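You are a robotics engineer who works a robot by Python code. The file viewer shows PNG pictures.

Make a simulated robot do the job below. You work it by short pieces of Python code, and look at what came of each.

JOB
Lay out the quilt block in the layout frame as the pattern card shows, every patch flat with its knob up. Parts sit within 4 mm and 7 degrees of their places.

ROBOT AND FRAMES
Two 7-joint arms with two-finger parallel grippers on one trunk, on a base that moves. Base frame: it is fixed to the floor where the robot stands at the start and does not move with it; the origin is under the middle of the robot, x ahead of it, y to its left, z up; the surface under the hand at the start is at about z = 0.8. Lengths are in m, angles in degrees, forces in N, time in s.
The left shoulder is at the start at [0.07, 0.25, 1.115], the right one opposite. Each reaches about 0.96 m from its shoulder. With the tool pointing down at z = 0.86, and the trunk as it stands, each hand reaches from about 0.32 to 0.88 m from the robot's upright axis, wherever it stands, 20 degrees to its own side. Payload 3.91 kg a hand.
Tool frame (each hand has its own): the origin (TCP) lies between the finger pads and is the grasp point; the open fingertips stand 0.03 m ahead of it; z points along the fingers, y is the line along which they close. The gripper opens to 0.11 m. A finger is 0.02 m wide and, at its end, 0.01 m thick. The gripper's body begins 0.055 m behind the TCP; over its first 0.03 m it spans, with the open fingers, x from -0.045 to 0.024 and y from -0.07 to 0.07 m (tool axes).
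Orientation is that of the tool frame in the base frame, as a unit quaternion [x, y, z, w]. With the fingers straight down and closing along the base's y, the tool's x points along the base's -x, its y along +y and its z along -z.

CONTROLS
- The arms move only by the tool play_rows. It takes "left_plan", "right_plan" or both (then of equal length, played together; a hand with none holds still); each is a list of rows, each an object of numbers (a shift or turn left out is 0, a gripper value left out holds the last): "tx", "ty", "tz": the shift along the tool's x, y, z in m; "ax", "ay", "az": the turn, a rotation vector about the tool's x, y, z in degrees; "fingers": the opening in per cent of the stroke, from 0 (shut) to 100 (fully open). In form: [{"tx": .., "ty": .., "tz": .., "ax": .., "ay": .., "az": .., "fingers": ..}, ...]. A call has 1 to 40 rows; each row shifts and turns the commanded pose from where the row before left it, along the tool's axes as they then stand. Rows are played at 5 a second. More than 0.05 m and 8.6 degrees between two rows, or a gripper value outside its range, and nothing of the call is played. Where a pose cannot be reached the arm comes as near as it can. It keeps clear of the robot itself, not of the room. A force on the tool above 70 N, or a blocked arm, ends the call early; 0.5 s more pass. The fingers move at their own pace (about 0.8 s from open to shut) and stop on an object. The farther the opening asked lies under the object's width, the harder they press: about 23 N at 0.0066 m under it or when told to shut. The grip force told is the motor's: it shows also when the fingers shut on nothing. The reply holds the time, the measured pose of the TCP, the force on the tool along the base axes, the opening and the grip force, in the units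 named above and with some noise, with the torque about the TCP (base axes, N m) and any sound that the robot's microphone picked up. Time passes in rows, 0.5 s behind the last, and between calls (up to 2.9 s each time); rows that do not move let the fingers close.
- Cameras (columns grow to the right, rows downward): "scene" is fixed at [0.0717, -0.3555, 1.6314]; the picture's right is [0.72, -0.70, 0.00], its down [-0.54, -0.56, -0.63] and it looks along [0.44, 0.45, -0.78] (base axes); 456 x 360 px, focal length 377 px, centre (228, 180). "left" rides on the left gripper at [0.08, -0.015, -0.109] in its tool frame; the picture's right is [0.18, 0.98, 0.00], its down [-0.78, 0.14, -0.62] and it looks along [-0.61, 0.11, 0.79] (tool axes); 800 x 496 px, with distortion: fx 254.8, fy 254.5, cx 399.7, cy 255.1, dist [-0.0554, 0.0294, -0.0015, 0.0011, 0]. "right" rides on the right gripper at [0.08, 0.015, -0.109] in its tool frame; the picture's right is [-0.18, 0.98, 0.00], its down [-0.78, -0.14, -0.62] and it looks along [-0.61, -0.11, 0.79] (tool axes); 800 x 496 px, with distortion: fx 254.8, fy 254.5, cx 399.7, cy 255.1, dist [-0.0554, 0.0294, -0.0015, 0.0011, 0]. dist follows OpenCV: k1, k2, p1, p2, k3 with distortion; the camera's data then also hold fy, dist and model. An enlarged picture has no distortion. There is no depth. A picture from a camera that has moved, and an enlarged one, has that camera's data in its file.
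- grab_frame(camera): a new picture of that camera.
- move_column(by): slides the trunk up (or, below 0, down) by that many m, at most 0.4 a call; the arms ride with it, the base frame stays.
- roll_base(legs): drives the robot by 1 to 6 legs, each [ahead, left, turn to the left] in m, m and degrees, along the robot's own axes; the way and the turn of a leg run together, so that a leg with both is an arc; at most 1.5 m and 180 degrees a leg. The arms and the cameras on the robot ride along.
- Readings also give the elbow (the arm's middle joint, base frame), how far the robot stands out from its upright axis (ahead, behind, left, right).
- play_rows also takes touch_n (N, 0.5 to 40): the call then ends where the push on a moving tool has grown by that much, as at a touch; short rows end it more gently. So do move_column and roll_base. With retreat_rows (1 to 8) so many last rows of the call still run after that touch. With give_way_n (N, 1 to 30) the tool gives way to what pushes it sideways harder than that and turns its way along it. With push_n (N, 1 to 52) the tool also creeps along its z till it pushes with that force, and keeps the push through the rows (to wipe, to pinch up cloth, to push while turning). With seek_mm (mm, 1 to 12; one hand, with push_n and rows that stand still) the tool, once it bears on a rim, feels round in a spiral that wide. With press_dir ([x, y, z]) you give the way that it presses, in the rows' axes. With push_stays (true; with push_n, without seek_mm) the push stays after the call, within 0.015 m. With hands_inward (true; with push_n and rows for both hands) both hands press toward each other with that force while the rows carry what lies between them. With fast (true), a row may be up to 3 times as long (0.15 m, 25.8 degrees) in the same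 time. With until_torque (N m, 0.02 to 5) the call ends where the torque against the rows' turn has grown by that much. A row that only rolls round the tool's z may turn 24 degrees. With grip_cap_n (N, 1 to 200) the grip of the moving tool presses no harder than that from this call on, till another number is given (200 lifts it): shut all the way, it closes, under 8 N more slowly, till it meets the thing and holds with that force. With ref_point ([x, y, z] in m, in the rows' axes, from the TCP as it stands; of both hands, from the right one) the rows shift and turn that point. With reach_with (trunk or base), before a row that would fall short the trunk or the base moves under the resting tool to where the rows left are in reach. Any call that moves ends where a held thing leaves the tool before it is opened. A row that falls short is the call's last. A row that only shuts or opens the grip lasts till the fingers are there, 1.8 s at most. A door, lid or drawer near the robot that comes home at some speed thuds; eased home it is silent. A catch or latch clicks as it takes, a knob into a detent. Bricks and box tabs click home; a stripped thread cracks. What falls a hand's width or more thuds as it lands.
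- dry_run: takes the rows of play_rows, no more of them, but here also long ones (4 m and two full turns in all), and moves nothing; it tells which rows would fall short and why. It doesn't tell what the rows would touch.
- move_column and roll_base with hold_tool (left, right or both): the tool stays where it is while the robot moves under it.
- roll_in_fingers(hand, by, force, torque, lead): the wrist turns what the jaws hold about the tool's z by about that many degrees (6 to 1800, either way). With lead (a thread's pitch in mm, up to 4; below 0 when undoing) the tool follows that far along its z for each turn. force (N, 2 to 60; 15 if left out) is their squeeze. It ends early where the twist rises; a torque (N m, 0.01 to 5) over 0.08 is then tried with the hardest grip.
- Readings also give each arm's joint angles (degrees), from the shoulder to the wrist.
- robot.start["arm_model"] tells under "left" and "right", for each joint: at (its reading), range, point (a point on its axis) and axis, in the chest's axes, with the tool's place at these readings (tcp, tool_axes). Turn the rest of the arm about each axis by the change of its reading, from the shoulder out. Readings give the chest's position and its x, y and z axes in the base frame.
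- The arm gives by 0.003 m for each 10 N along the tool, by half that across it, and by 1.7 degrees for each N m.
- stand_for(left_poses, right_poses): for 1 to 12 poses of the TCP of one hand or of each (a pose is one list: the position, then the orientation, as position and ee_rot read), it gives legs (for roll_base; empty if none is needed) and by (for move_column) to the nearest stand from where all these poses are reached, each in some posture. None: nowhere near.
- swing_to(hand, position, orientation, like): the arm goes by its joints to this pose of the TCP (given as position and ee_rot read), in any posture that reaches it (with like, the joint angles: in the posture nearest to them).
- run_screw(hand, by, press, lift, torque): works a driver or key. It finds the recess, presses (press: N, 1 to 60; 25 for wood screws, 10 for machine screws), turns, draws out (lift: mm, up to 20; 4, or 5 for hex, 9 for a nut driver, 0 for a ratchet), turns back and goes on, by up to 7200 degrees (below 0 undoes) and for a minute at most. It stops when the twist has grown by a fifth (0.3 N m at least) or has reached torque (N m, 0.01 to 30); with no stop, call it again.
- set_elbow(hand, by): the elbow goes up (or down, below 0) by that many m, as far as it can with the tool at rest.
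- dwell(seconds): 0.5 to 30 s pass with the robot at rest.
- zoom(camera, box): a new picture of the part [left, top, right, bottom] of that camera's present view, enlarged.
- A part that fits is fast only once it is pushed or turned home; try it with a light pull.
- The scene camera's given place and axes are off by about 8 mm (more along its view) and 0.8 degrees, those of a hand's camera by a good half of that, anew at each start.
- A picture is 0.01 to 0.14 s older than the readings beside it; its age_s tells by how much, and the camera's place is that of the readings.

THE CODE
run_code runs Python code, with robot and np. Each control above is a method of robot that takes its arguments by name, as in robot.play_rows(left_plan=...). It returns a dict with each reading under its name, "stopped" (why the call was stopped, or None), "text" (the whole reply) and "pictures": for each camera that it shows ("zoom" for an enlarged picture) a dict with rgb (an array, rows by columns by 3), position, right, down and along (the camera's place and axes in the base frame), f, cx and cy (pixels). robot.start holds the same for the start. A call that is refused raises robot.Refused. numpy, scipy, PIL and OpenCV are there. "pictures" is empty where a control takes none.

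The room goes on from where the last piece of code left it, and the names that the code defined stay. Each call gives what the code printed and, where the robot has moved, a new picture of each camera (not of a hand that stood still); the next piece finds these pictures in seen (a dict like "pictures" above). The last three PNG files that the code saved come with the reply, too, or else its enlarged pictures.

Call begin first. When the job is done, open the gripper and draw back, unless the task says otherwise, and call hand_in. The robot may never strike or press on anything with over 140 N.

Request:
begin()

```text
The code runs in /workdir/runs/start0.
t: 0.0
left_position: [0.652, 0.2755, 1.0433]
left_ee_rot: [0.0, 1.0, -0.001, 0.0]
left_force: [0.1, -0.6, -0.2]
left_torque: [0.0, 0.0, -0.01]
left_opening: 0.11
left_grasp_force: 0.1
left_joint angles: [81.8, 39.2, -58.6, 85.8, 80.8, -115.3, 42.8]
left_elbow: [0.39, 0.4882, 1.0806]
right_position: [0.4315, -0.2544, 1.14]
right_ee_rot: [0.001, 1.0, 0.0, -0.001]
right_force: [0.0, 0.1, -0.2]
right_torque: [-0.01, 0.04, 0.01]
right_opening: 0.1098
right_grasp_force: 0.0
right_joint angles: [100.5, 54.7, -64.6, 120.5, -65.8, 115.2, -107.3]
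right_elbow: [0.3089, -0.5666, 1.1698]
trunk travel left (down, up): [-0.55, 0.39]
robot x, y, heading: [-0.0013, 0.0005, 0.0]
stands out: [0.711, 0.29, 0.576, 0.646]
chest position: [0.0046, -0.0008, 1.1148]
chest axes: [[1.0, 0.0, -0.0039], [0.0, 1.0, 0.0002], [0.0039, -0.0002, 1.0]]
at 0 s; pictures: scene, right, left
```

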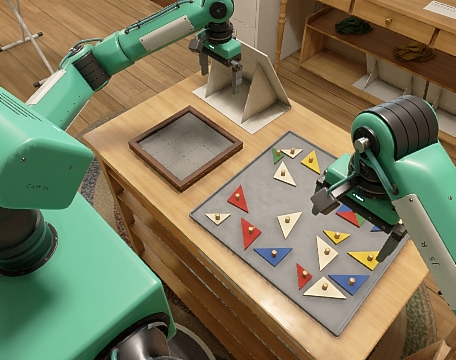

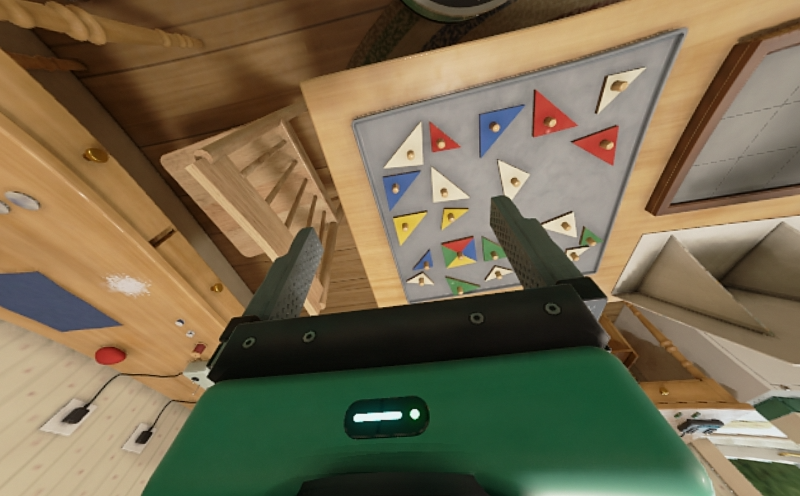

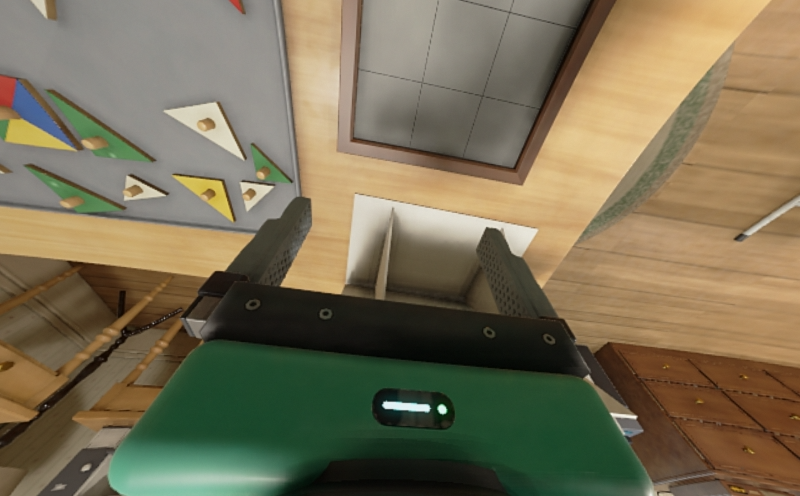

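```python
import numpy as np, cv2
from PIL import Image
print(robot.start.keys())
for k,v in robot.start['pictures'].items():
    print(k,{a:(b if a!='rgb' else b.shape) for a,b in v.items()})
print(robot.start['arm_model'])
z=robot.zoom(camera='scene',box=[110,20,310,200])
z2=robot.zoom(camera='scene',box=[180,120,420,345])
print({a:(b if a!='rgb' else b.shape) for a,b in z['pictures']['zoom'].items()})
```

```text
dict_keys(['stopped', 'text', 't', 'left_position', 'left_ee_rot', 'left_force', 'left_torque', 'left_opening', 'left_grasp_force', 'left_joint angles', 'left_elbow', 'right_position', 'right_ee_rot', 'right_force', 'right_torque', 'right_opening', 'right_grasp_force', 'right_joint angles', 'right_elbow', 'trunk travel left (down, up)', 'robot x, y, heading', 'stands out', 'chest position', 'chest axes', 'pictures', 'arm_model'])
scene {'position': array([ 0.0717, -0.3555,  1.6314]), 'right': array([ 0.7158, -0.6983,  0.    ]), 'down': array([-0.5417, -0.5552, -0.6311]), 'along': array([ 0.4407,  0.4518, -0.7757]), 'f': 377.4, 'cx': 228.0, 'cy': 180.0, 'age_s': 0.096, 'rgb': (360, 456, 3)}
right {'position': array([ 0.3502, -0.2405,  1.251 ]), 'right': array([1.779e-01, 9.840e-01, 7.000e-04]), 'down': array([ 0.7763, -0.1408,  0.6145]), 'along': array([ 0.6047, -0.1088, -0.789 ]), 'f': 254.8, 'cx': 399.7, 'cy': 255.1, 'fy': 254.5, 'dist': array([-0.0554,  0.0294, -0.0015,  0.0011,  0.    ]), 'model': 'radial', 'age_s': 0.045, 'rgb': (496, 800, 3)}
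left {'position': array([0.5744, 0.2612, 1.1508]), 'right': array([-1.794e-01,  9.838e-01,  5.000e-04]), 'down': array([0.776 , 0.1411, 0.6148]), 'along': array([ 0.6047,  0.1106, -0.7887]), 'f': 254.8, 'cx': 399.7, 'cy': 255.1, 'fy': 254.5, 'dist': array([-0.0554,  0.0294, -0.0015,  0.0011,  0.    ]), 'model': 'radial', 'age_s': 0.028, 'rgb': (496, 800, 3)}
{'left': {'at': [81.82, 39.23, -58.64, 85.85, 80.83, -115.31, 42.75], 'range': [[-66.0, 170.0], [-23.0, 147.0], [-147.0, 147.0], [2.0, 144.0], [-164.0, 164.0], [-115.0, 115.0], [-172.0, 172.0]], 'point': [[0.0656, 0.1746, 0.0006], [0.0656, 0.2502, 0.0006], [0.1577, 0.3261, -0.0123], [0.3846, 0.4899, -0.0336], [0.4773, 0.4308, 0.0148], [0.6436, 0.2764, 0.1234], [0.6439, 0.2764, 0.0685]], 'axis': [[0.0, -1.0, 0.0002], [0.1384, 0.0002, 0.9904], [-0.7672, -0.6324, 0.1073], [0.2078, -0.4033, -0.8912], [-0.6608, 0.6138, -0.4319], [-0.6789, -0.7342, -0.0048], [-0.0068, -0.0002, 1.0]], 'slides': [False, False, False, False, False, False, False], 'tcp': [0.6449, 0.2764, -0.0665], 'tool_axes': [[-1.0, 0.0001, -0.0068], [0.0001, 1.0, 0.0002], [0.0068, 0.0002, -1.0]]}, 'right': {'at': [100.54, 54.66, -64.6, 120.48, -65.8, 115.16, -107.33], 'range': [[-66.0, 170.0], [-23.0, 147.0], [-147.0, 147.0], [2.0, 144.0], [-164.0, 164.0], [-115.0, 115.0], [-172.0, 172.0]], 'point': [[0.0656, -0.1742, 0.0006], [0.0656, -0.2498, 0.0006], [0.1338, -0.3477, 0.0136], [0.3058, -0.5657, 0.0551], [0.3537, -0.4721, 0.1132], [0.4208, -0.2547, 0.2205], [0.4212, -0.2547, 0.1656]], 'axis': [[0.0, -1.0, 0.0002], [0.1868, -0.0002, -0.9824], [0.5682, -0.8157, 0.1082], [-0.5125, -0.2479, 0.8221], [0.2666, 0.8641, 0.4268], [-0.9546, 0.2978, -0.0065], [0.0068, -0.0002, -1.0]], 'slides': [False, False, False, False, False, False, False], 'tcp': [0.4221, -0.2547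, 0.0306], 'tool_axes': [[-1.0, -0.0002, -0.0068], [-0.0002, 1.0, -0.0002], [0.0068, -0.0002, -1.0]]}}
{'position': array([ 0.0717, -0.3555,  1.6314]), 'right': array([ 0.7158, -0.6983,  0.    ]), 'down': array([-0.5417, -0.5552, -0.6311]), 'along': array([ 0.4407,  0.4518, -0.7757]), 'f': 754.8, 'cx': 264.0, 'cy': 320.0, 'age_s': 0.096, 'rgb': (360, 456, 3)}
at 0 s; pictures: 002_zoom.png, 003_zoom.png
```

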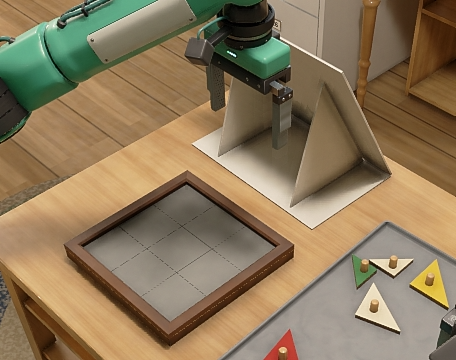

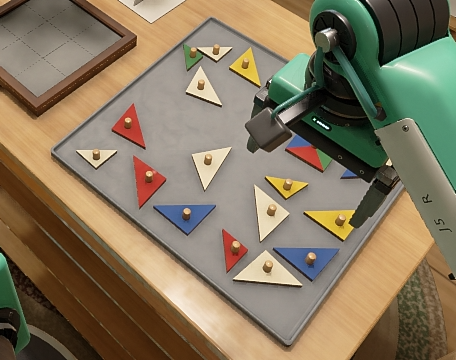

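```python
from scipy.spatial.transform import Rotation as Rot
def ray(p,uv):
    uv=np.atleast_2d(np.array(uv,float))
    if 'dist' in p and p.get('dist') is not None:
        K=np.array([[p['f'],0,p['cx']],[0,p.get('fy',p['f']),p['cy']],[0,0,1]])
        n=cv2.undistortPointsIter(uv.reshape(-1,1,2),K,np.array(p['dist'],float),None,None,(3,100,1e-9)).reshape(-1,2)
    else:
        n=np.c_[(uv[:,0]-p['cx'])/p['f'],(uv[:,1]-p['cy'])/p.get('fy',p['f'])]
    d=n[:,:1]*p['right']+n[:,1:]*p['down']+np.array(p['along'])
    return d
def onz(p,uv,z):
    d=ray(p,uv); o=np.array(p['position'])
    return o+d*((z-o[2])/d[:,2])[:,None]
def proj(p,P):
    P=np.atleast_2d(np.array(P,float))-p['position']
    c=np.c_[P@p['right'],P@p['down'],P@p['along']]
    x=c[:,0]/c[:,2];y=c[:,1]/c[:,2]
    if 'dist' in p and p.get('dist') is not None:
        k1,k2,p1,p2,k3=p['dist'];r2=x*x+y*y
        g=1+k1*r2+k2*r2**2+k3*r2**3
        x,y=x*g+2*p1*x*y+p2*(r2+2*x*x), y*g+p1*(r2+2*y*y)+2*p2*x*y
    return np.c_[p['cx']+p['f']*x,p['cy']+p.get('fy',p['f'])*y]
def tri(obs):
    A=np.zeros((3,3));b=np.zeros(3)
    for p,uv in obs:
        d=ray(p,uv)[0];d/=np.linalg.norm(d);M=np.eye(3)-np.outer(d,d);A+=M;b+=M@p['position']
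    X=np.linalg.solve(A,b)
    return X,[np.round(proj(p,X)[0]-uv,1) for p,uv in obs]
np.set_printoptions(precision=4,suppress=True,linewidth=160)
S=robot.start['pictures']
zs=z['pictures']['zoom']
print('stand base',onz(zs,[[192,144],[311,229],[391,178]],0.8))
print('frame top',onz(zs,[[64,245],[187,171],[295,245],[168,328]],0.82))
print('tray',onz(S['scene'],[[190,214],[290,131],[338,335]],0.805))
print('table',onz(S['scene'],[[83,135],[200,70],[430,270]],0.8))
print('left: stand base',onz(S['left'],[[355,194],[537,229]],0.8))
print('left: frame',onz(S['left'],[[337,151],[524,184]],0.82))
print(tri([(S['left'],[355,194]),(zs,[311,229])]))
print(tri([(S['left'],[537,229]),(zs,[192,144])]))
print(tri([(S['left'],[337,151]),(zs,[295,245])]))
print(tri([(S['left'],[524,184]),(zs,[187,171])]))
for h in (0.9,0.95,1.0): print(h,onz(zs,[[342,70],[280,35]],h))
robot.zoom(camera='scene',box=[185,20,305,140])
robot.zoom(camera='right',box=[330,20,720,310])
```

```text
stand base [[0.7314 0.5015 0.8   ]
 [0.726  0.2093 0.8   ]
 [0.9108 0.1997 0.8   ]]
frame top [[0.4186 0.432  0.82  ]
 [0.6631 0.4329 0.82  ]
 [0.6679 0.1888 0.82  ]
 [0.4284 0.1991 0.82  ]]
tray [[ 0.3892  0.1131  0.805 ]
 [ 0.8205  0.1319  0.805 ]
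 [ 0.4126 -0.3393  0.805 ]]
table [[ 0.345   0.5778  0.8   ]
 [ 0.8381  0.5794  0.8   ]
 [ 0.6952 -0.4043  0.8   ]]
left: stand base [[0.7426 0.2249 0.8   ]
 [0.75   0.5217 0.8   ]]
left: frame [[0.6787 0.2001 0.82  ]
 [0.6765 0.4526 0.82  ]]
(array([0.7487, 0.2243, 0.7777]), [array([ 1.3, -2.5]), array([ 2.2, -1.5])])
(array([0.7836, 0.5704, 0.7337]), [array([-0.3,  0.1]), array([-0.4, -0.1])])
(array([0.6813, 0.1984, 0.8051]), [array([ 0.9, -1.5]), array([ 1.3, -0.7])])
(array([0.6899, 0.4727, 0.7814]), [array([-1.8,  0.7]), array([-1.5, -0.3])])
0.9 [[0.9676 0.3718 0.9   ]
 [0.9705 0.5246 0.9   ]]
0.95 [[0.9063 0.3221 0.95  ]
 [0.9091 0.4644 0.95  ]]
1.0 [[0.8451 0.2724 1.    ]
 [0.8476 0.4042 1.    ]]
at 0 s; pictures: 004_zoom.png, 005_zoom.png
```

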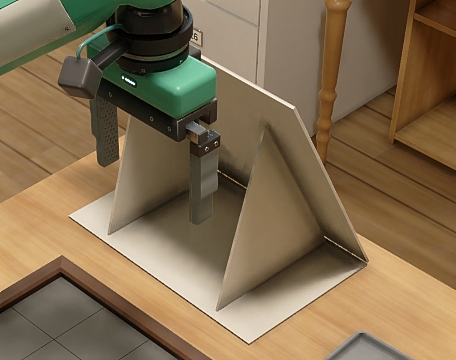

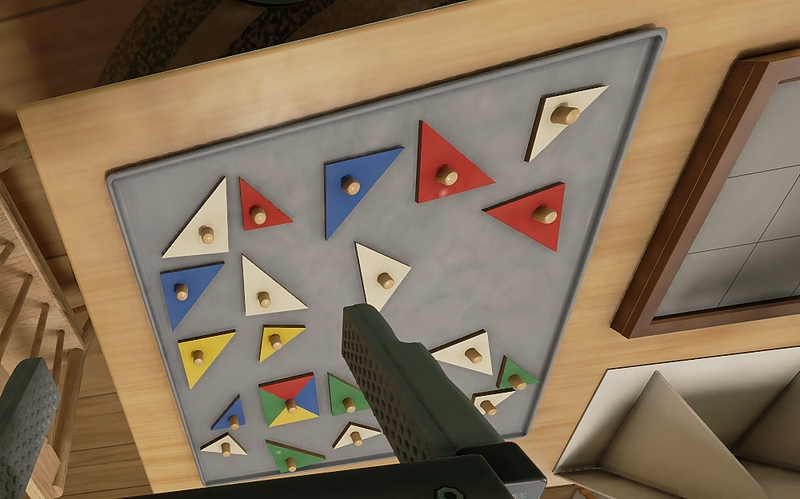

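```python
ST=dict(robot.start)
def upd(r):
    global ST
    for k,v in r.items():
        if k not in('pictures',): ST[k]=v
    if r.get('stopped'): print('STOPPED:',r['stopped'])
    return r
def pose(h): return np.array(ST[h+'_position']),Rot.from_quat(ST[h+'_ee_rot'])
R0=Rot.from_quat([0,1,0,0])
def Rdown(yaw,tilt=0):
    # yaw about base z; tilt about tool y
    return Rot.from_euler('z',yaw,degrees=True)*R0*Rot.from_euler('y',tilt,degrees=True)
def mkrows(p0,r0,p1,r1,step=0.04,astep=8.0,fingers=None,nmin=1,rv=None):
    p0=np.array(p0,float);p1=np.array(p1,float)
    if rv is None: rv=(r0.inv()*r1).as_rotvec()
    n=int(max(nmin,np.ceil(np.linalg.norm(p1-p0)/step),np.ceil(np.degrees(np.linalg.norm(rv))/astep)))
    rows=[];r=r0
    for i in range(n):
        t=r.inv().apply((p1-p0)/n);a=np.degrees(rv/n)
        d=dict(tx=float(t[0]),ty=float(t[1]),tz=float(t[2]),ax=float(a[0]),ay=float(a[1]),az=float(a[2]))
        if fingers is not None: d['fingers']=float(fingers)
        rows.append(d);r=r*Rot.from_rotvec(rv/n)
    return rows
def yawof(r):
    x=r.apply([-1,0,0]);return np.degrees(np.arctan2(x[1],x[0]))
def show(h):
    p,r=pose(h);zz=r.apply([0,0,1])
    print(h,'p',p,'yaw %.1f'%yawof(r),'z',zz,'F',ST[h+'_force'],'open',ST[h+'_opening'],'g',ST[h+'_grasp_force'],'J',ST[h+'_joint angles'],'t',ST['t'])
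def goto(h,p1,r1,dry=False,step=0.04,astep=8.0,fingers=None,nmin=1,rv=None,**kw):
    p0,r0=pose(h)
    rows=mkrows(p0,r0,p1,r1,step,astep,fingers,nmin,rv)
    if dry: return robot.dry_run(**{h+'_plan':rows})['text']
    for i in range(0,len(rows),40):
        r=upd(robot.play_rows(**{h+'_plan':rows[i:i+40]},**kw))
        if r.get('stopped'): break
    return r
r=upd(robot.move_column(by=0.12)); print(r['text'])
for s in(1,-1):
    print(goto('left',[0.80,0.35,1.16],Rdown(170*s),dry=True))
```

```text
t: 2.1
left_position: [0.6536, 0.2751, 1.1626]
left_ee_rot: [0.0, 1.0, -0.001, 0.0]
left_force: [-0.4, 0.1, -0.6]
left_torque: [-0.02, -0.01, -0.01]
left_opening: 0.11
left_grasp_force: 0.0
left_joint angles: [82.1, 39.2, -58.9, 85.7, 81.1, -115.3, 42.8]
left_elbow: [0.3881, 0.49, 1.2016]
right_position: [0.4317, -0.2551, 1.2608]
right_ee_rot: [0.001, 1.0, 0.0, -0.001]
right_force: [-0.8, -1.3, 0.5]
right_torque: [-0.03, 0.0, 0.02]
right_opening: 0.1098
right_grasp_force: 0.0
right_joint angles: [100.9, 54.7, -64.8, 120.3, -65.5, 115.2, -107.4]
right_elbow: [0.3109, -0.5673, 1.2871]
trunk travel left (down, up): [-0.67, 0.27]
robot x, y, heading: [-0.0013, 0.0005, 0.0]
stands out: [0.712, 0.29, 0.576, 0.646]
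chest position: [0.0053, -0.0006, 1.233]
chest axes: [[1.0, 0.0, -0.0043], [0.0, 1.0, 0.0002], [0.0043, -0.0002, 1.0]]
every row is in reach
every row is in reach
at 2 s; pictures: scene, right, left
```

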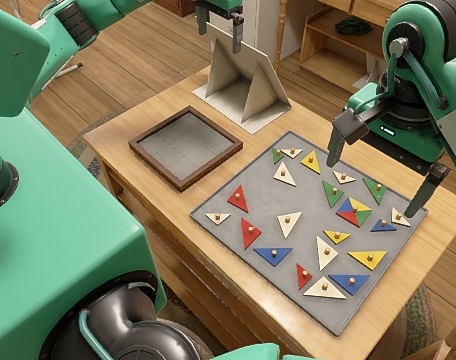

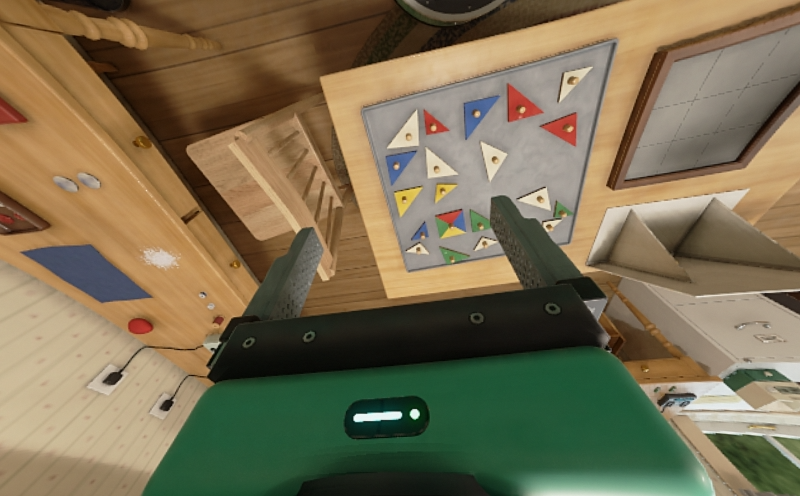

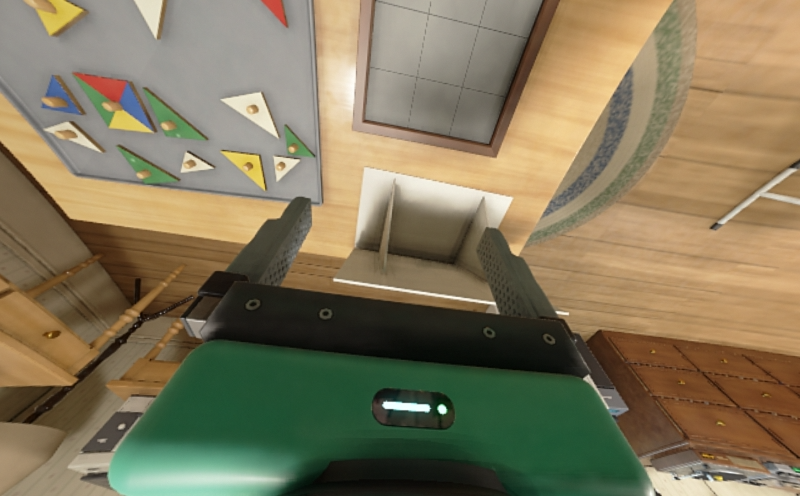

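```python
S1=seen
print(tri([(S1['left'],[334,281]),(S1['scene'],[267,56])]))
print(tri([(S1['left'],[569,314]),(S1['scene'],[207,24])]))
sc_hi=robot.zoom(camera='scene',box=[180,120,440,345])['pictures']['zoom']
sc_st=robot.zoom(camera='scene',box=[180,10,320,140])['pictures']['zoom']
for x in (0.82,0.84):
  for s in(1,-1):
    print(goto('left',[x,0.35,1.16],Rdown(170*s),dry=True))
```

```text
(array([0.7872, 0.2215, 1.0511]), [array([ 1.3, -4.4]), array([ 1.2, -1.7])])
(array([1.023 , 0.7718, 0.8438]), [array([-9.5,  0.4]), array([-5. , -1.9])])
every row is in reach
every row is in reach
left hand would fall short: row 21, 22 (row 21: the arm is stretched; short by 0.004 m and 2.0 degrees; no clear posture reaches the last pose from here; it does with the base 0.1 m ahead and 0.0 to the left; it does with the tool turned by [17.0, -25.0, 0.0] degrees about the base axes; with reach_with the robot looks for a place from which the rows are in reach)
left hand would fall short: row 21, 22 (row 21: the arm is stretched; short by 0.004 m and 3.0 degrees; no clear posture reaches the last pose from here; it does with the base 0.1 m ahead and 0.0 to the left; it does with the tool turned by [5.0, -30.0, 0.0] degrees about the base axes; with reach_with the robot looks for a place from which the rows are in reach)
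at 2 s; pictures: scene, 010_zoom.png, 011_zoom.png
```

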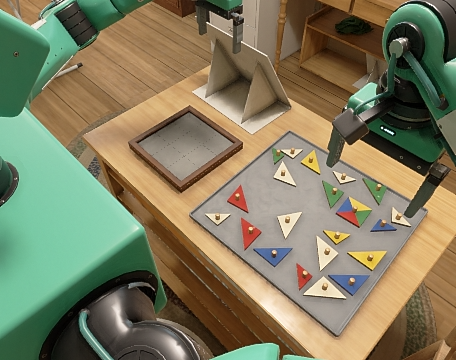

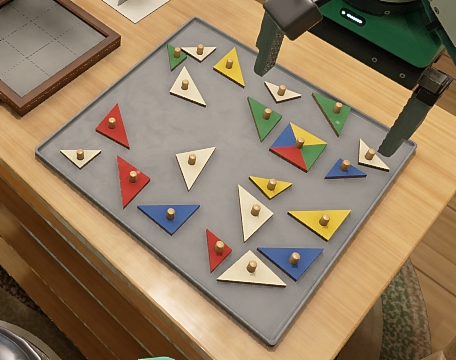

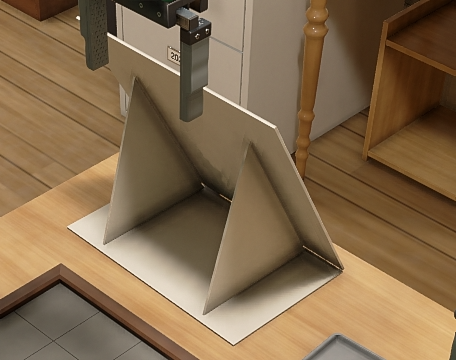

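```python
r=goto('left',[0.81,0.36,1.16],Rdown(-178)); show('left')
```

```text
left p [0.8084 0.3603 1.1603] yaw -177.9 z [-0.0021  0.006  -1.    ] F [-0.8, -0.4, 0.2] open 0.11 g 0.0 J [95.5, 23.9, -77.9, 32.9, 80.2, -101.9, -169.3] t 7.9
at 8 s; pictures: scene, left
```

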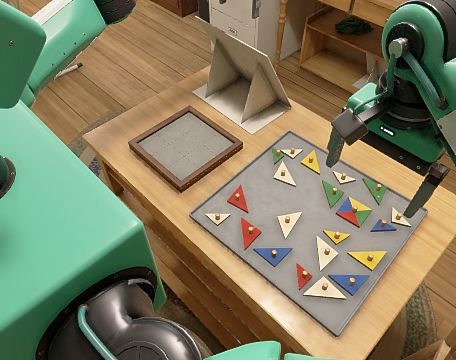

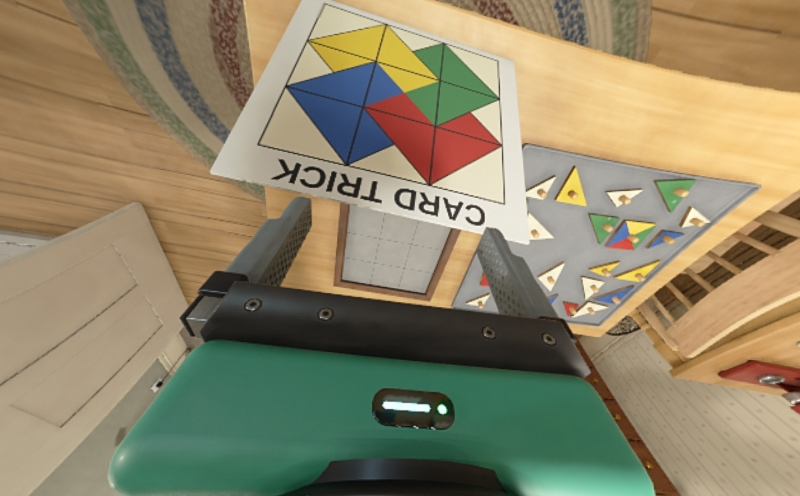

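```python
S2=seen
zc=robot.zoom(camera='left',box=[180,0,580,248])['pictures']['zoom']
print({a:(b if a!='rgb' else b.shape) for a,b in zc.items()})
Image.fromarray(zc['rgb']).save('card_raw.png')
Image.fromarray(zc['rgb'][::-1,::-1]).resize((1600,992),Image.LANCZOS).save('card_up.png')
```

```text
{'position': array([0.8906, 0.3771, 1.2697]), 'right': array([ 0.216 , -0.9764, -0.0058]), 'down': array([-0.7686, -0.1736,  0.6156]), 'along': array([-0.6021, -0.1285, -0.788 ]), 'f': 496.9, 'cx': 440.8, 'cy': 510.7, 'age_s': 0.019, 'rgb': (499, 800, 3)}
at 8 s; pictures: card_raw.png, card_up.png
```

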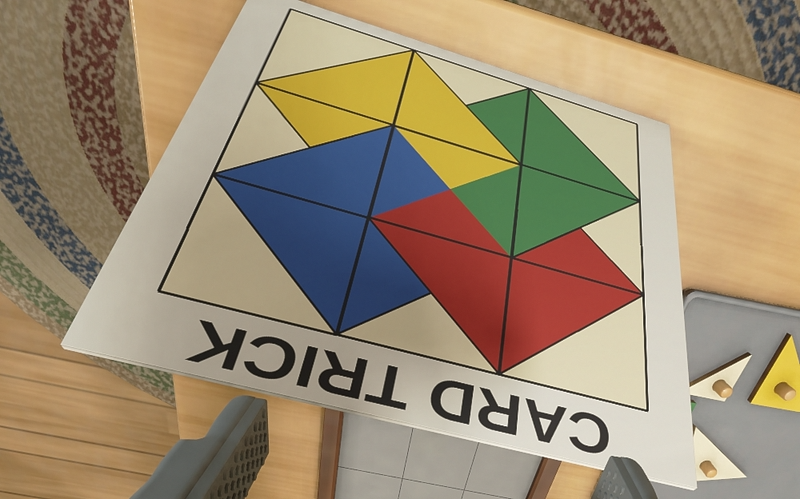

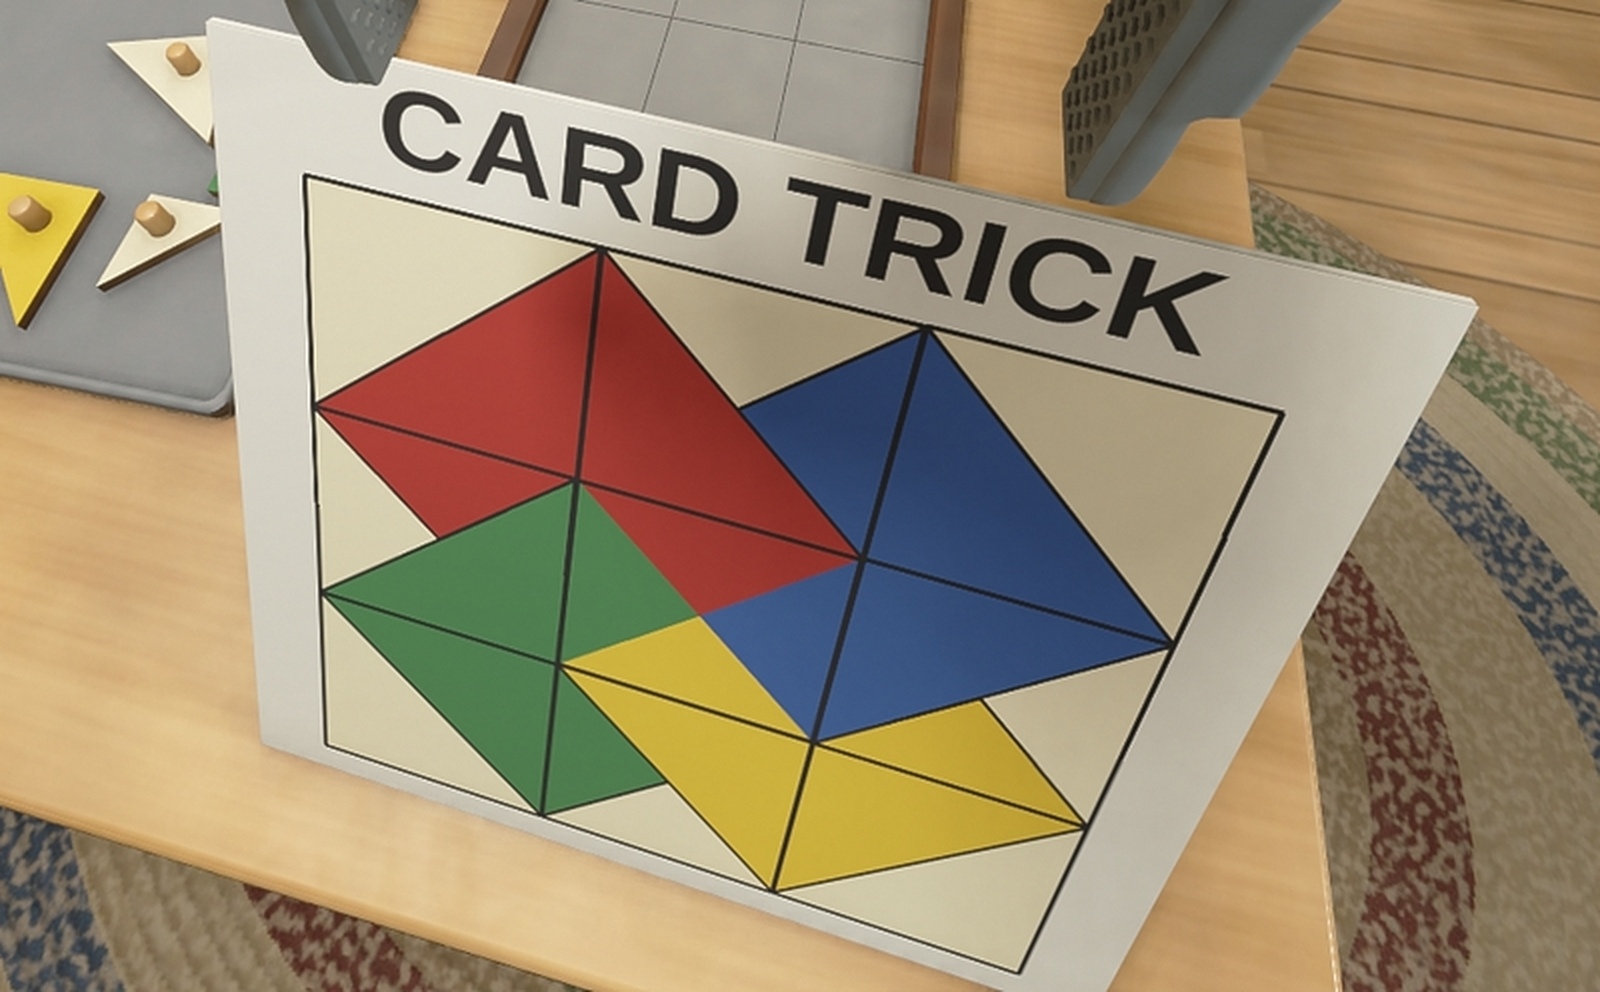

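```python
src=np.float32([[647,410],[159,291],[291,10],[637,124]])
dst=np.float32([[60,130],[660,130],[660,730],[60,730]])
H=cv2.getPerspectiveTransform(src,dst)
Image.fromarray(cv2.warpPerspective(zc['rgb'],H,(720,790),flags=cv2.INTER_CUBIC)).save('card_rect.png')
```

```text
at 8 s; pictures: card_rect.png
```

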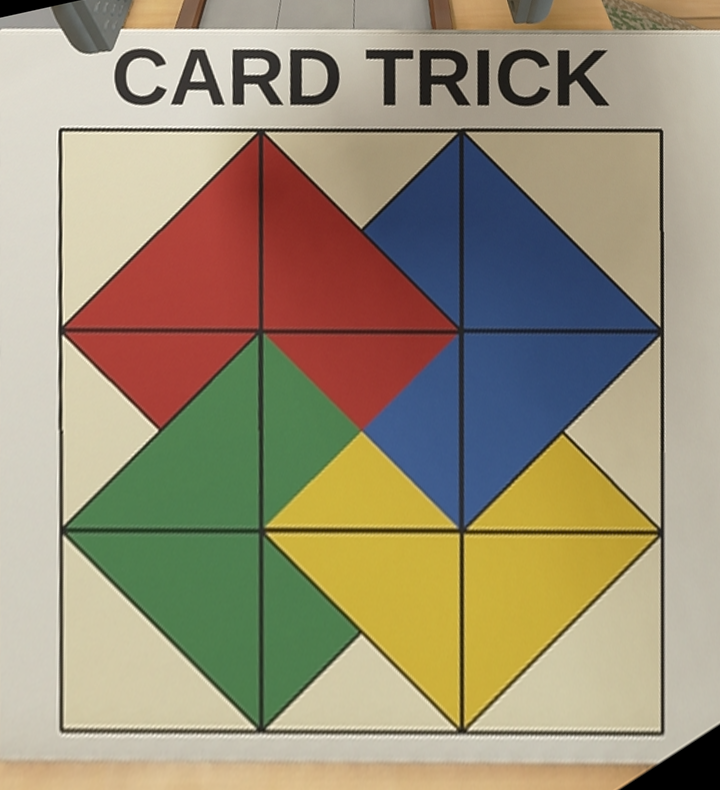

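```python
p,r0=pose('left')
rv=(r0.inv()*Rdown(-90)).as_rotvec()
r=goto('left',[0.68,0.33,1.16],Rdown(-90)); show('left')
r=goto('left',[0.55,0.32,1.12],Rdown(-10)); show('left')
print(goto('left',[0.53,0.32,0.98],Rdown(-10,-20),dry=True))
print(goto('left',[0.53,0.32,0.98],Rdown(-10,20),dry=True))
print(Rdown(0,20).apply([0,0,1]))
```

```text
left p [0.6789 0.3315 1.1603] yaw -90.2 z [-0.     -0.0057 -1.    ] F [-0.3, 0.2, -0.1] open 0.11 g 0.0 J [91.9, 44.3, -74.7, 78.8, 88.2, -106.2, -55.6] t 10.8
left p [0.549  0.3201 1.121 ] yaw -9.9 z [ 0.004  -0.0003 -1.    ] F [0.4, 0.6, -1.5] open 0.11 g 0.1 J [86.7, 58.4, -73.7, 107.9, 92.2, -103.0, 39.6] t 13.4
every row is in reach
every row is in reach
[-0.342   0.     -0.9397]
at 13 s; pictures: scene, left
```

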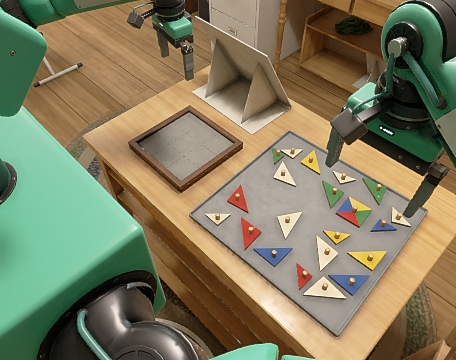

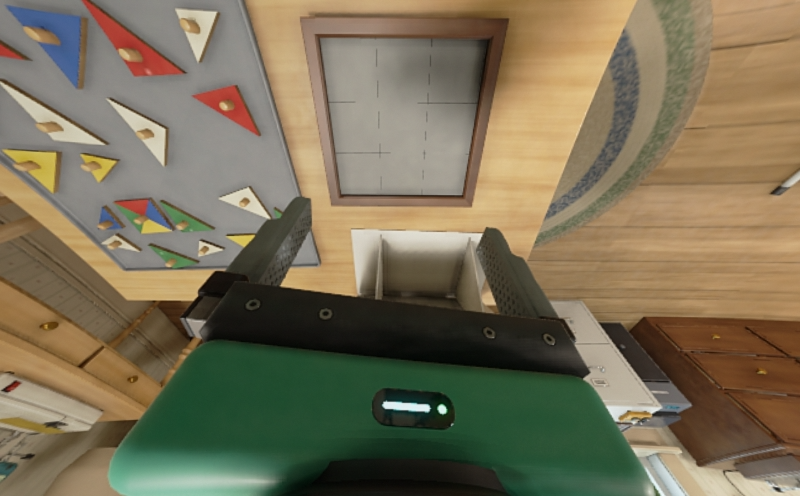

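```python
Ps=[];Qs=[]
for i in range(8):
    r=upd(robot.dwell(seconds=0.5)); Ps.append(r['left_position']);Qs.append(r['left_ee_rot'])
print(np.array(Ps),np.array(Qs))
g=robot.grab_frame(camera='left');print(g.keys()); print(g['text'])
for i in range(5):
    g=robot.grab_frame(camera='left')['pictures']['left'];print(g['position'],g['along'],g['right'])
zf=robot.zoom(camera='left',box=[240,5,570,225])['pictures']['zoom']
print(zf['position'],zf['along'],zf['f'],zf['rgb'].shape)
```

```text
[[0.5493 0.3201 1.1209]
 [0.5495 0.3201 1.1208]
 [0.5495 0.3201 1.1209]
 [0.5495 0.3201 1.1208]
 [0.5495 0.3201 1.1208]
 [0.5495 0.3201 1.1208]
 [0.5495 0.3201 1.1208]
 [0.5495 0.3201 1.1208]] [[ 0.088  0.996 -0.001  0.002]
 [ 0.088  0.996 -0.001  0.002]
 [ 0.088  0.996 -0.001  0.002]
 [ 0.088  0.996 -0.001  0.002]
 [ 0.088  0.996 -0.001  0.002]
 [ 0.088  0.996 -0.001  0.002]
 [ 0.088  0.996 -0.001  0.002]
 [ 0.088  0.996 -0.001  0.002]]
dict_keys(['stopped', 'text', 'taken', 'pictures'])
taken
[0.4693 0.3193 1.2281] [ 0.618  -0.0005 -0.7861] [-0.0031  1.     -0.003 ]
[0.4693 0.3193 1.2281] [ 0.618  -0.0005 -0.7861] [-0.0031  1.     -0.003 ]
[0.4693 0.3193 1.2281] [ 0.618  -0.0005 -0.7861] [-0.0031  1.     -0.003 ]
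[0.4693 0.3193 1.2281] [ 0.618  -0.0005 -0.7861] [-0.0031  1.     -0.003 ]
[0.4693 0.3193 1.2281] [ 0.618  -0.0005 -0.7861] [-0.0031  1.     -0.003 ]
[0.4693 0.3193 1.2281] [ 0.618  -0.0005 -0.7861] 563.8 (499, 800, 3)
at 17 s; pictures: scene, 039_zoom.png
```

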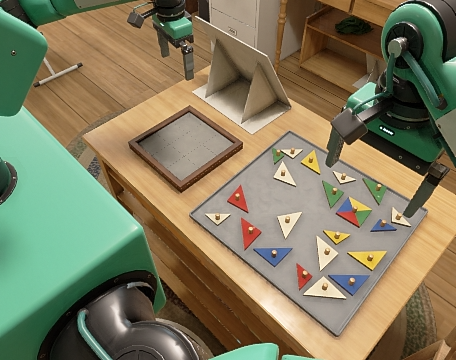

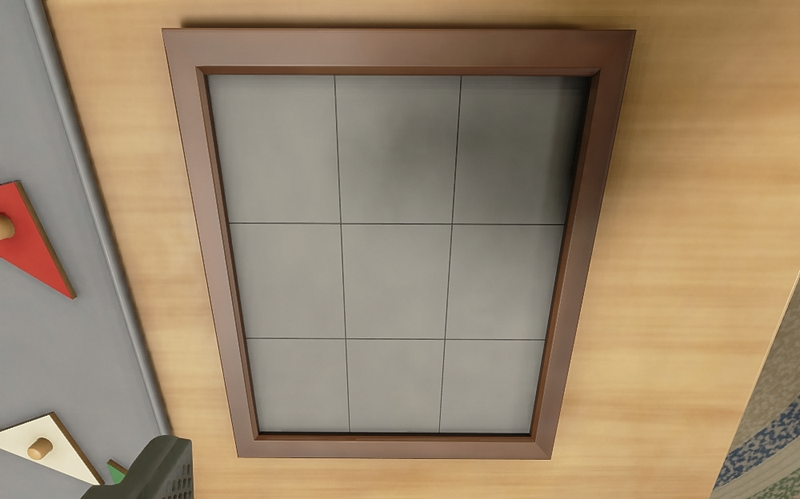

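```python
CAM0={'left':np.array([0.08,-0.015,-0.109]),'right':np.array([0.08,0.015,-0.109])}
def boxfor(pic,P,m=12):
    uv=proj(pic,P);l,t=uv.min(0)-m;r_,b=uv.max(0)+m
    W,Hh=pic['rgb'].shape[1],pic['rgb'].shape[0]
    return [int(max(0,l)),int(max(0,t)),int(min(W,r_)),int(min(Hh,b))]
def snap(h,P,m=12,settle=True):
    if settle: upd(robot.dwell(seconds=0.5))
    g=robot.grab_frame(camera=h)['pictures'][h]
    zz=robot.zoom(camera=h,box=boxfor(g,P,m))['pictures']['zoom']
    zz=dict(zz);zz['tcp']=pose(h);zz['hand']=h;zz['full']=g
    return zz
FC=np.array([0.555,0.322,0.8])
FP=[FC+[a*.125,b*.125,0] for a in(-1,1) for b in(-1,1)]
cal=[]
zf=dict(zf);zf['tcp']=pose('left');zf['hand']='left';cal.append(zf)
for (x,y,zz_,yaw,tilt) in [(0.555,0.32,1.0,-10,0),(0.555,0.32,1.0,45,0),(0.555,0.32,1.0,95,0),(0.555,0.32,0.93,20,0),(0.53,0.32,0.98,-10,20),(0.555,0.32,1.0,-65,0),(0.555,0.32,1.0,-120,0),(0.555,0.32,1.0,-170,0),(0.555,0.32,0.93,-100,0)]:
    t=goto('left',[x,y,zz_],Rdown(yaw,tilt),dry=True)
    if 'every row' not in t: print(t);continue
    goto('left',[x,y,zz_],Rdown(yaw,tilt));cal.append(snap('left',FP));show('left')
def sheet(ims,cols=3,w=530):
    ims=[cv2.resize(i,(w,int(w*i.shape[0]/i.shape[1])),interpolation=cv2.INTER_AREA) for i in ims]
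    hh=max(i.shape[0] for i in ims);rows=(len(ims)+cols-1)//cols
    o=np.zeros((rows*hh,cols*w,3),np.uint8)
    for k,i in enumerate(ims): o[k//cols*hh:k//cols*hh+i.shape[0],k%cols*w:k%cols*w+w]=i
    return o
Image.fromarray(sheet([c['rgb'] for c in cal])).save('cal.png')
```

```text
left p [0.5562 0.3208 0.9988] yaw -10.0 z [-0.0036  0.0043 -1.    ] F [0.4, 0.3, 0.0] open 0.11 g 0.0 J [75.8, 58.5, -79.1, 107.2, 82.4, -91.1, 38.0] t 19.2
left p [0.554  0.3181 1.0015] yaw 45.2 z [ 0.  0. -1.] F [-0.2, 0.9, -0.2] open 0.11 g 0.0 J [74.8, 58.5, -77.3, 107.6, 82.2, -92.0, 93.2] t 21.6
left p [0.5553 0.3204 1.0012] yaw 95.1 z [-0.0071  0.0011 -1.    ] F [-0.7, -0.3, -0.7] open 0.11 g 0.0 J [74.1, 58.5, -76.0, 107.4, 82.2, -92.8, 142.7] t 23.9
left p [0.5566 0.3224 0.929 ] yaw 20.2 z [ 0.0039  0.0007 -1.    ] F [-0.6, 0.3, 0.2] open 0.11 g 0.0 J [70.4, 57.8, -82.2, 105.1, 77.3, -83.8, 67.4] t 26.7
left p [0.5281 0.3194 0.9804] yaw -10.3 z [-0.3293  0.0592 -0.9424] F [0.0, -0.5, 0.1] open 0.11 g 0.1 J [75.7, 53.6, -81.9, 100.0, 92.6, -103.7, 36.9] t 28.8
left p [0.5561 0.321  0.9993] yaw -64.9 z [-0.0067  0.0043 -1.    ] F [-0.8, -0.5, -0.5] open 0.11 g 0.0 J [76.8, 58.5, -79.7, 107.2, 83.1, -91.2, -16.9] t 31.3
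left p [0.5544 0.3191 1.0007] yaw -120.3 z [ 0.0003 -0.0045 -1.    ] F [0.9, -0.2, -0.3] open 0.11 g 0.1 J [77.7, 58.9, -81.3, 107.6, 83.3, -89.8, -72.0] t 33.6
left p [0.5561 0.3187 0.9989] yaw -170.0 z [-0.0003  0.004  -1.    ] F [0.4, -0.2, -0.3] open 0.11 g 0.1 J [79.3, 58.9, -83.1, 107.6, 83.8, -89.4, -121.6] t 36.0
left p [0.5549 0.3208 0.9296] yaw -100.1 z [ 0.0031  0.0026 -1.    ] F [0.1, 0.0, -1.4] open 0.11 g 0.2 J [70.6, 57.8, -82.5, 105.4, 77.3, -84.0, -52.5] t 38.7
at 39 s; pictures: scene, left, cal.png
```

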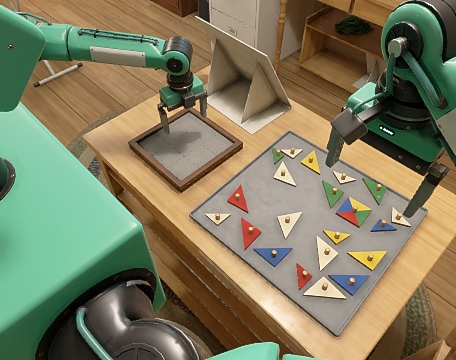

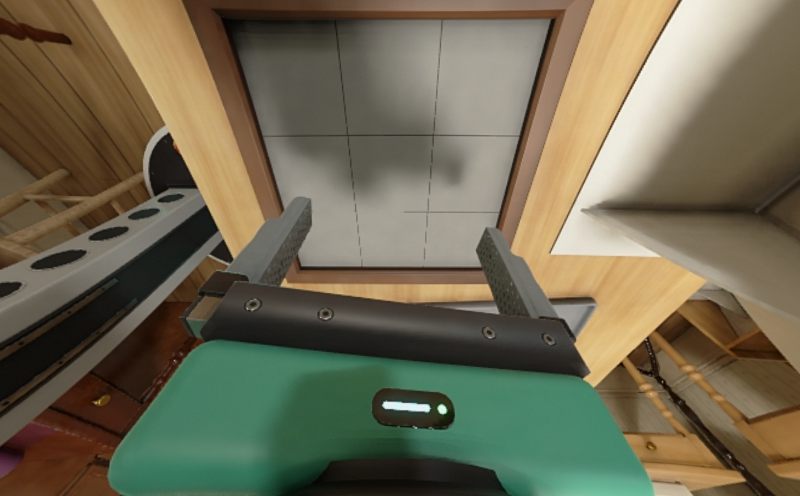

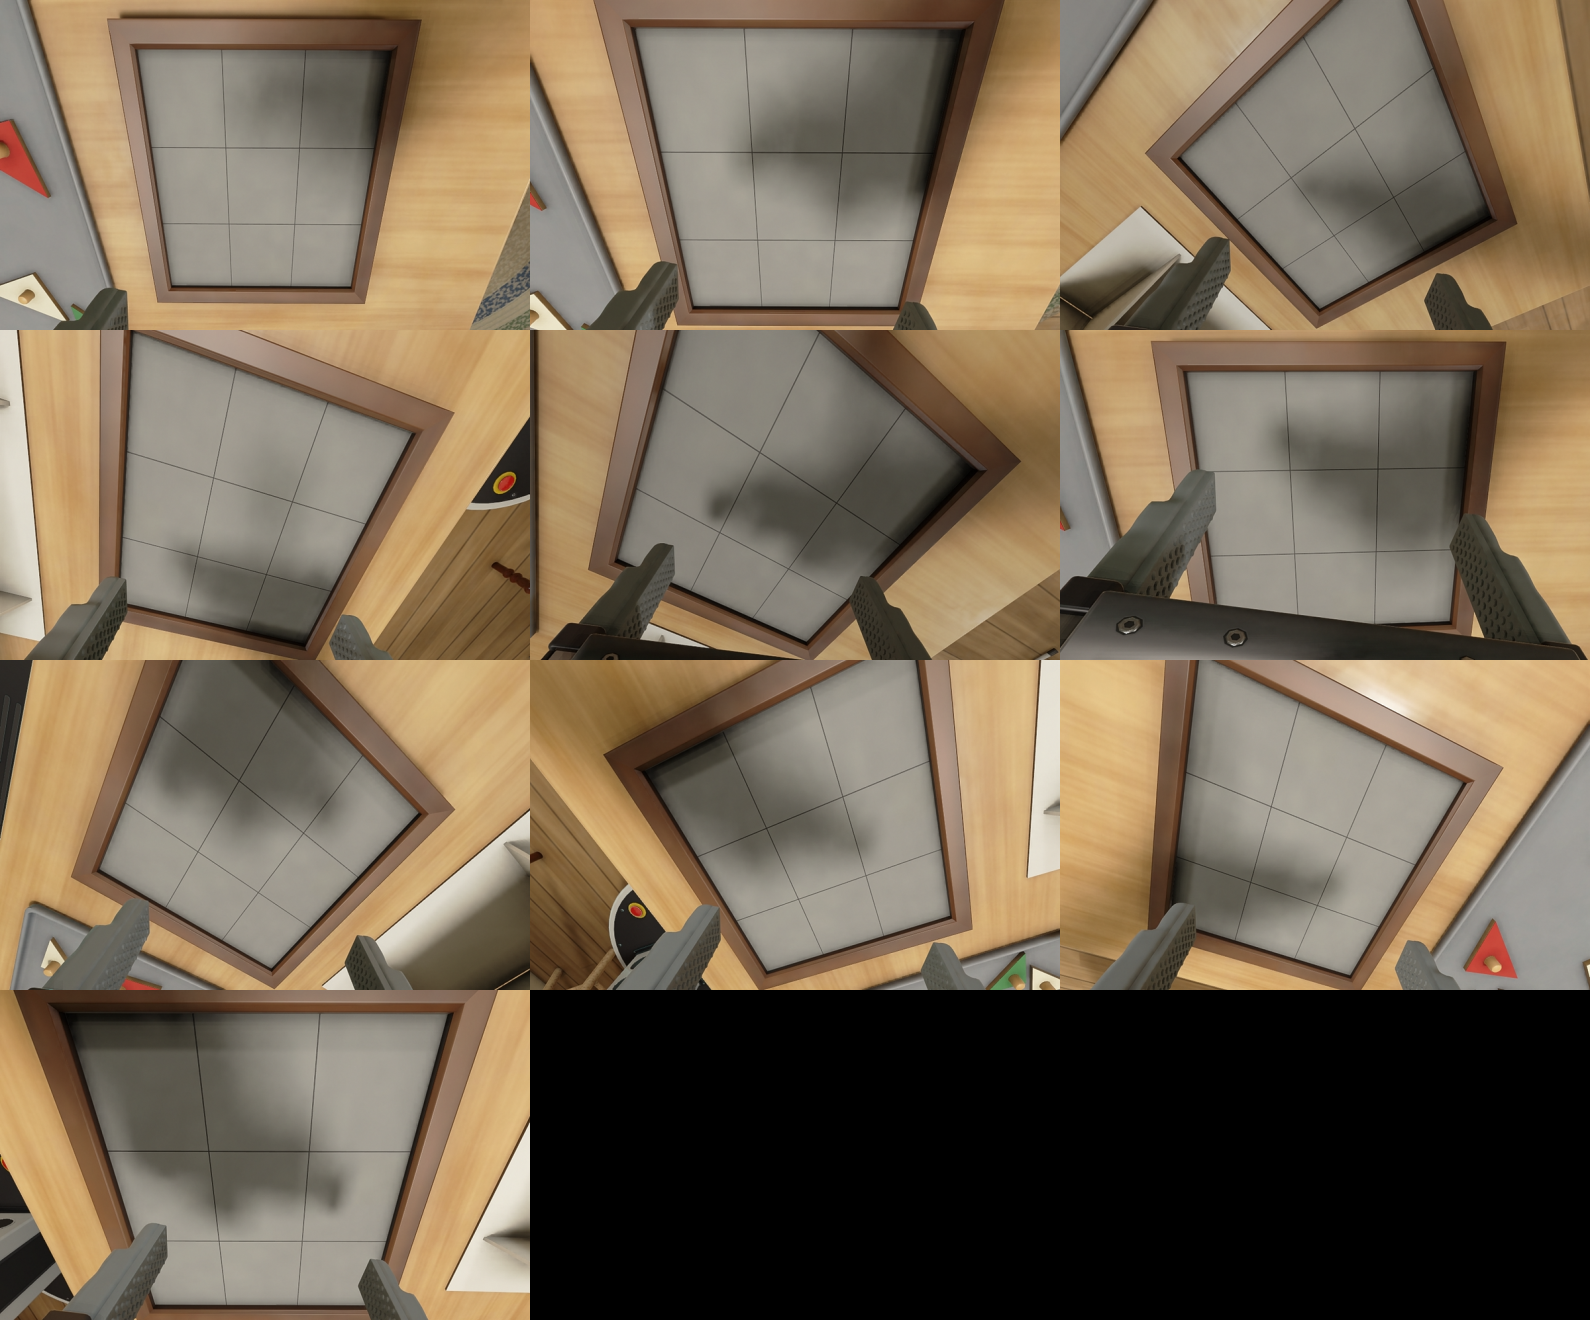

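```python
from scipy import ndimage as ndi
from scipy.optimize import least_squares
def rectify(p,c,half,res,z,th=0):
    # picture up = +x (rotated by th), picture left = +y
    n=int(2*half/res);a=half-(np.arange(n)+.5)*res
    X,Y=np.meshgrid(a,a,indexing='ij');ct,st=np.cos(th),np.sin(th)
    P=np.c_[c[0]+ct*X.ravel()-st*Y.ravel(),c[1]+st*X.ravel()+ct*Y.ravel(),np.full(n*n,z)]
    uv=proj(p,P).astype(np.float32)
    bad=((P-p['position'])@p['along'])<0.01; uv[bad]=-10
    return cv2.remap(p['rgb'],uv[:,0].reshape(n,n)-PO,uv[:,1].reshape(n,n)-PO,cv2.INTER_CUBIC)
PO=0.5  # pixel-centre convention
def samp(img,uv):
    return ndi.map_coordinates(img,[uv[...,1]-PO,uv[...,0]-PO],order=1,mode='nearest')
def ridge_pts(p,A,B,w=0.012,n=60):
    g=ndi.gaussian_filter(p['rgb'].astype(float).mean(2),0.8); lg=np.log(g+5)
    a,b=proj(p,[A,B]);d=(b-a)/np.linalg.norm(b-a);nn=np.array([-d[1],d[0]])
    wp=w*p['f']/np.linalg.norm((A+B)/2-p['position'])
    s=np.arange(-wp,wp,0.25);out=[]
    for t in np.linspace(0,1,n):
        c=a+(b-a)*t
        if not(5<c[0]<p['rgb'].shape[1]-5 and 5<c[1]<p['rgb'].shape[0]-5): continue
        f=lambda o: np.mean([samp(lg,c+np.outer(s+o,nn)+d*k) for k in(-1,0,1)],0)
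        m=f(0);resp=np.minimum(f(3)-m,f(-3)-m);r2=f(2.5)+f(-2.5)-2*m
        i=np.argmax(resp)
        if resp[i]>0.03 and 4<i<len(s)-5:
            j=i-4+np.argmax(r2[i-4:i+5]);out.append(c+nn*s[j])
    return np.array(out)
def fitline(pts,tol=0.8):
    best=None;rs=np.random.RandomState(0)
    for _ in range(200):
        i,j=rs.choice(len(pts),2,replace=False);d=pts[j]-pts[i]
        if np.linalg.norm(d)<1e-6: continue
        n=np.array([-d[1],d[0]])/np.linalg.norm(d);m=np.abs((pts-pts[i])@n)<tol
        if best is None or m.sum()>best.sum():best=m
    q=pts[best];c=q.mean(0);d=np.linalg.svd(q-c)[2][0]
    t=(q-c)@d
    return c+d*t.min(),c+d*t.max(),best.sum()
print(onz(zf,[[341,223],[452,224],[346,338],[445,339]],0.80))
c0=onz(zf,[[341,223],[452,224],[346,338],[445,339]],0.80).mean(0)
LN=[]
for k,p in enumerate(cal):
    for ax in(0,1):
        for s in(-1,1):
            e=np.eye(3);A=c0+e[ax]*s*0.035-e[1-ax]*0.088;B=c0+e[ax]*s*0.035+e[1-ax]*0.088
            pts=ridge_pts(p,A,B,0.016)
            a,b,n=fitline(pts);LN.append((k,ax,s,a,b,n))
print([l[5] for l in LN])
def corr(p,m):
    # m: camera mount correction (shift in cam axes, rotvec in cam axes)
    Rc=np.c_[p['right'],p['down'],p['along']];U,_,Vt=np.linalg.svd(Rc);Rc=U@Vt
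    q=dict(p);q['position']=p['position']+Rc@m[:3];Rn=Rc@Rot.from_rotvec(m[3:6]).as_matrix()
    q['right'],q['down'],q['along']=Rn.T;return q
def res(x):
    m=x[:6];cx,cy,zz,th,pit=x[6:11];E=np.array([[np.cos(th),np.sin(th)],[-np.sin(th),np.cos(th)]]);o=[]
    for k,ax,s,a,b,n in LN:
        P=onz(corr(cal[k],m),[a,b],zz)
        o+=list(((P[:,:2]-[cx,cy])@E[ax]-s*pit/2)*1000)
    return np.array(o)
sol=least_squares(res,np.r_[np.zeros(6),c0[0],c0[1],0.8,0,0.07],x_scale=0.001)
print(sol.x,np.degrees(sol.x[[3,4,5,9]]),np.sqrt(np.mean(sol.fun**2)));print(np.round(sol.fun.reshape(len(cal),-1),2))
J=sol.jac;print(np.sqrt(np.diag(np.linalg.inv(J.T@J)))*np.std(sol.fun)*2)
```

```text
[[0.5209 0.2868 0.8   ]
 [0.5212 0.3594 0.8   ]
 [0.5935 0.2869 0.8   ]
 [0.5939 0.3595 0.8   ]]
Traceback (most recent call last):
  File "code11", line 47, in <module>
    a,b,n=fitline(pts);LN.append((k,ax,s,a,b,n))
          ~~~~~~~^^^^^
  File "code11", line 32, in fitline
    i,j=rs.choice(len(pts),2,replace=False);d=pts[j]-pts[i]
        ~~~~~~~~~^^^^^^^^^^^^^^^^^^^^^^^^^^
ValueError: a must be greater than 0 unless no samples are taken
at 39 s; pictures: none, as the robot has not moved
```

```python
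print(k,ax,s,[l[5] for l in LN])
for p in cal: print(p['position'],p['tcp'][0],p['f'],p['cx'],p['cy'],p.keys() if p is cal[1] else '')
Image.fromarray(sheet([rectify(p,c0,0.14,0.0007,0.8) for p in cal],4,400)).save('cal.png')
```

```text
8 0 -1 [np.int64(60), np.int64(60), np.int64(60), np.int64(60), np.int64(60), np.int64(60), np.int64(60), np.int64(60), np.int64(60), np.int64(60), np.int64(60), np.int64(60), np.int64(28), np.int64(60), np.int64(60), np.int64(60), np.int64(60), np.int64(60), np.int64(60), np.int64(60), np.int64(60), np.int64(60), np.int64(60), np.int64(60), np.int64(60), np.int64(60), np.int64(60), np.int64(60), np.int64(52), np.int64(60), np.int64(60), np.int64(60)]
[0.4693 0.3193 1.2281] [0.5495 0.3201 1.1208] 563.8 388.9 565.9 
[0.4755 0.3184 1.1075] [0.5562 0.3208 0.9988] 499.0 397.0 510.9 dict_keys(['position', 'right', 'down', 'along', 'f', 'cx', 'cy', 'age_s', 'rgb', 'tcp', 'hand', 'full'])
[0.5091 0.2512 1.1093] [0.554  0.3181 1.0015] 452.1 414.0 462.8 
[0.5783 0.242  1.1089] [0.5553 0.3204 1.0012] 471.1 355.3 482.1 
[0.4872 0.279  1.0362] [0.5566 0.3224 0.929 ] 407.3 359.7 416.7 
[0.4887 0.3109 1.1086] [0.5281 0.3194 0.9804] 545.3 424.2 337.3 
[0.5105 0.3844 1.1086] [0.5561 0.321  0.9993] 455.4 383.4 466.2 
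[0.5851 0.3958 1.1072] [0.5544 0.3191 1.0007] 467.2 449.5 478.2 
[0.6323 0.3462 1.1076] [0.5561 0.3187 0.9989] 464.2 366.1 474.9 
[0.5559 0.402  1.0387] [0.5549 0.3208 0.9296] 445.0 406.9 455.6
at 39 s; pictures: cal.png
```

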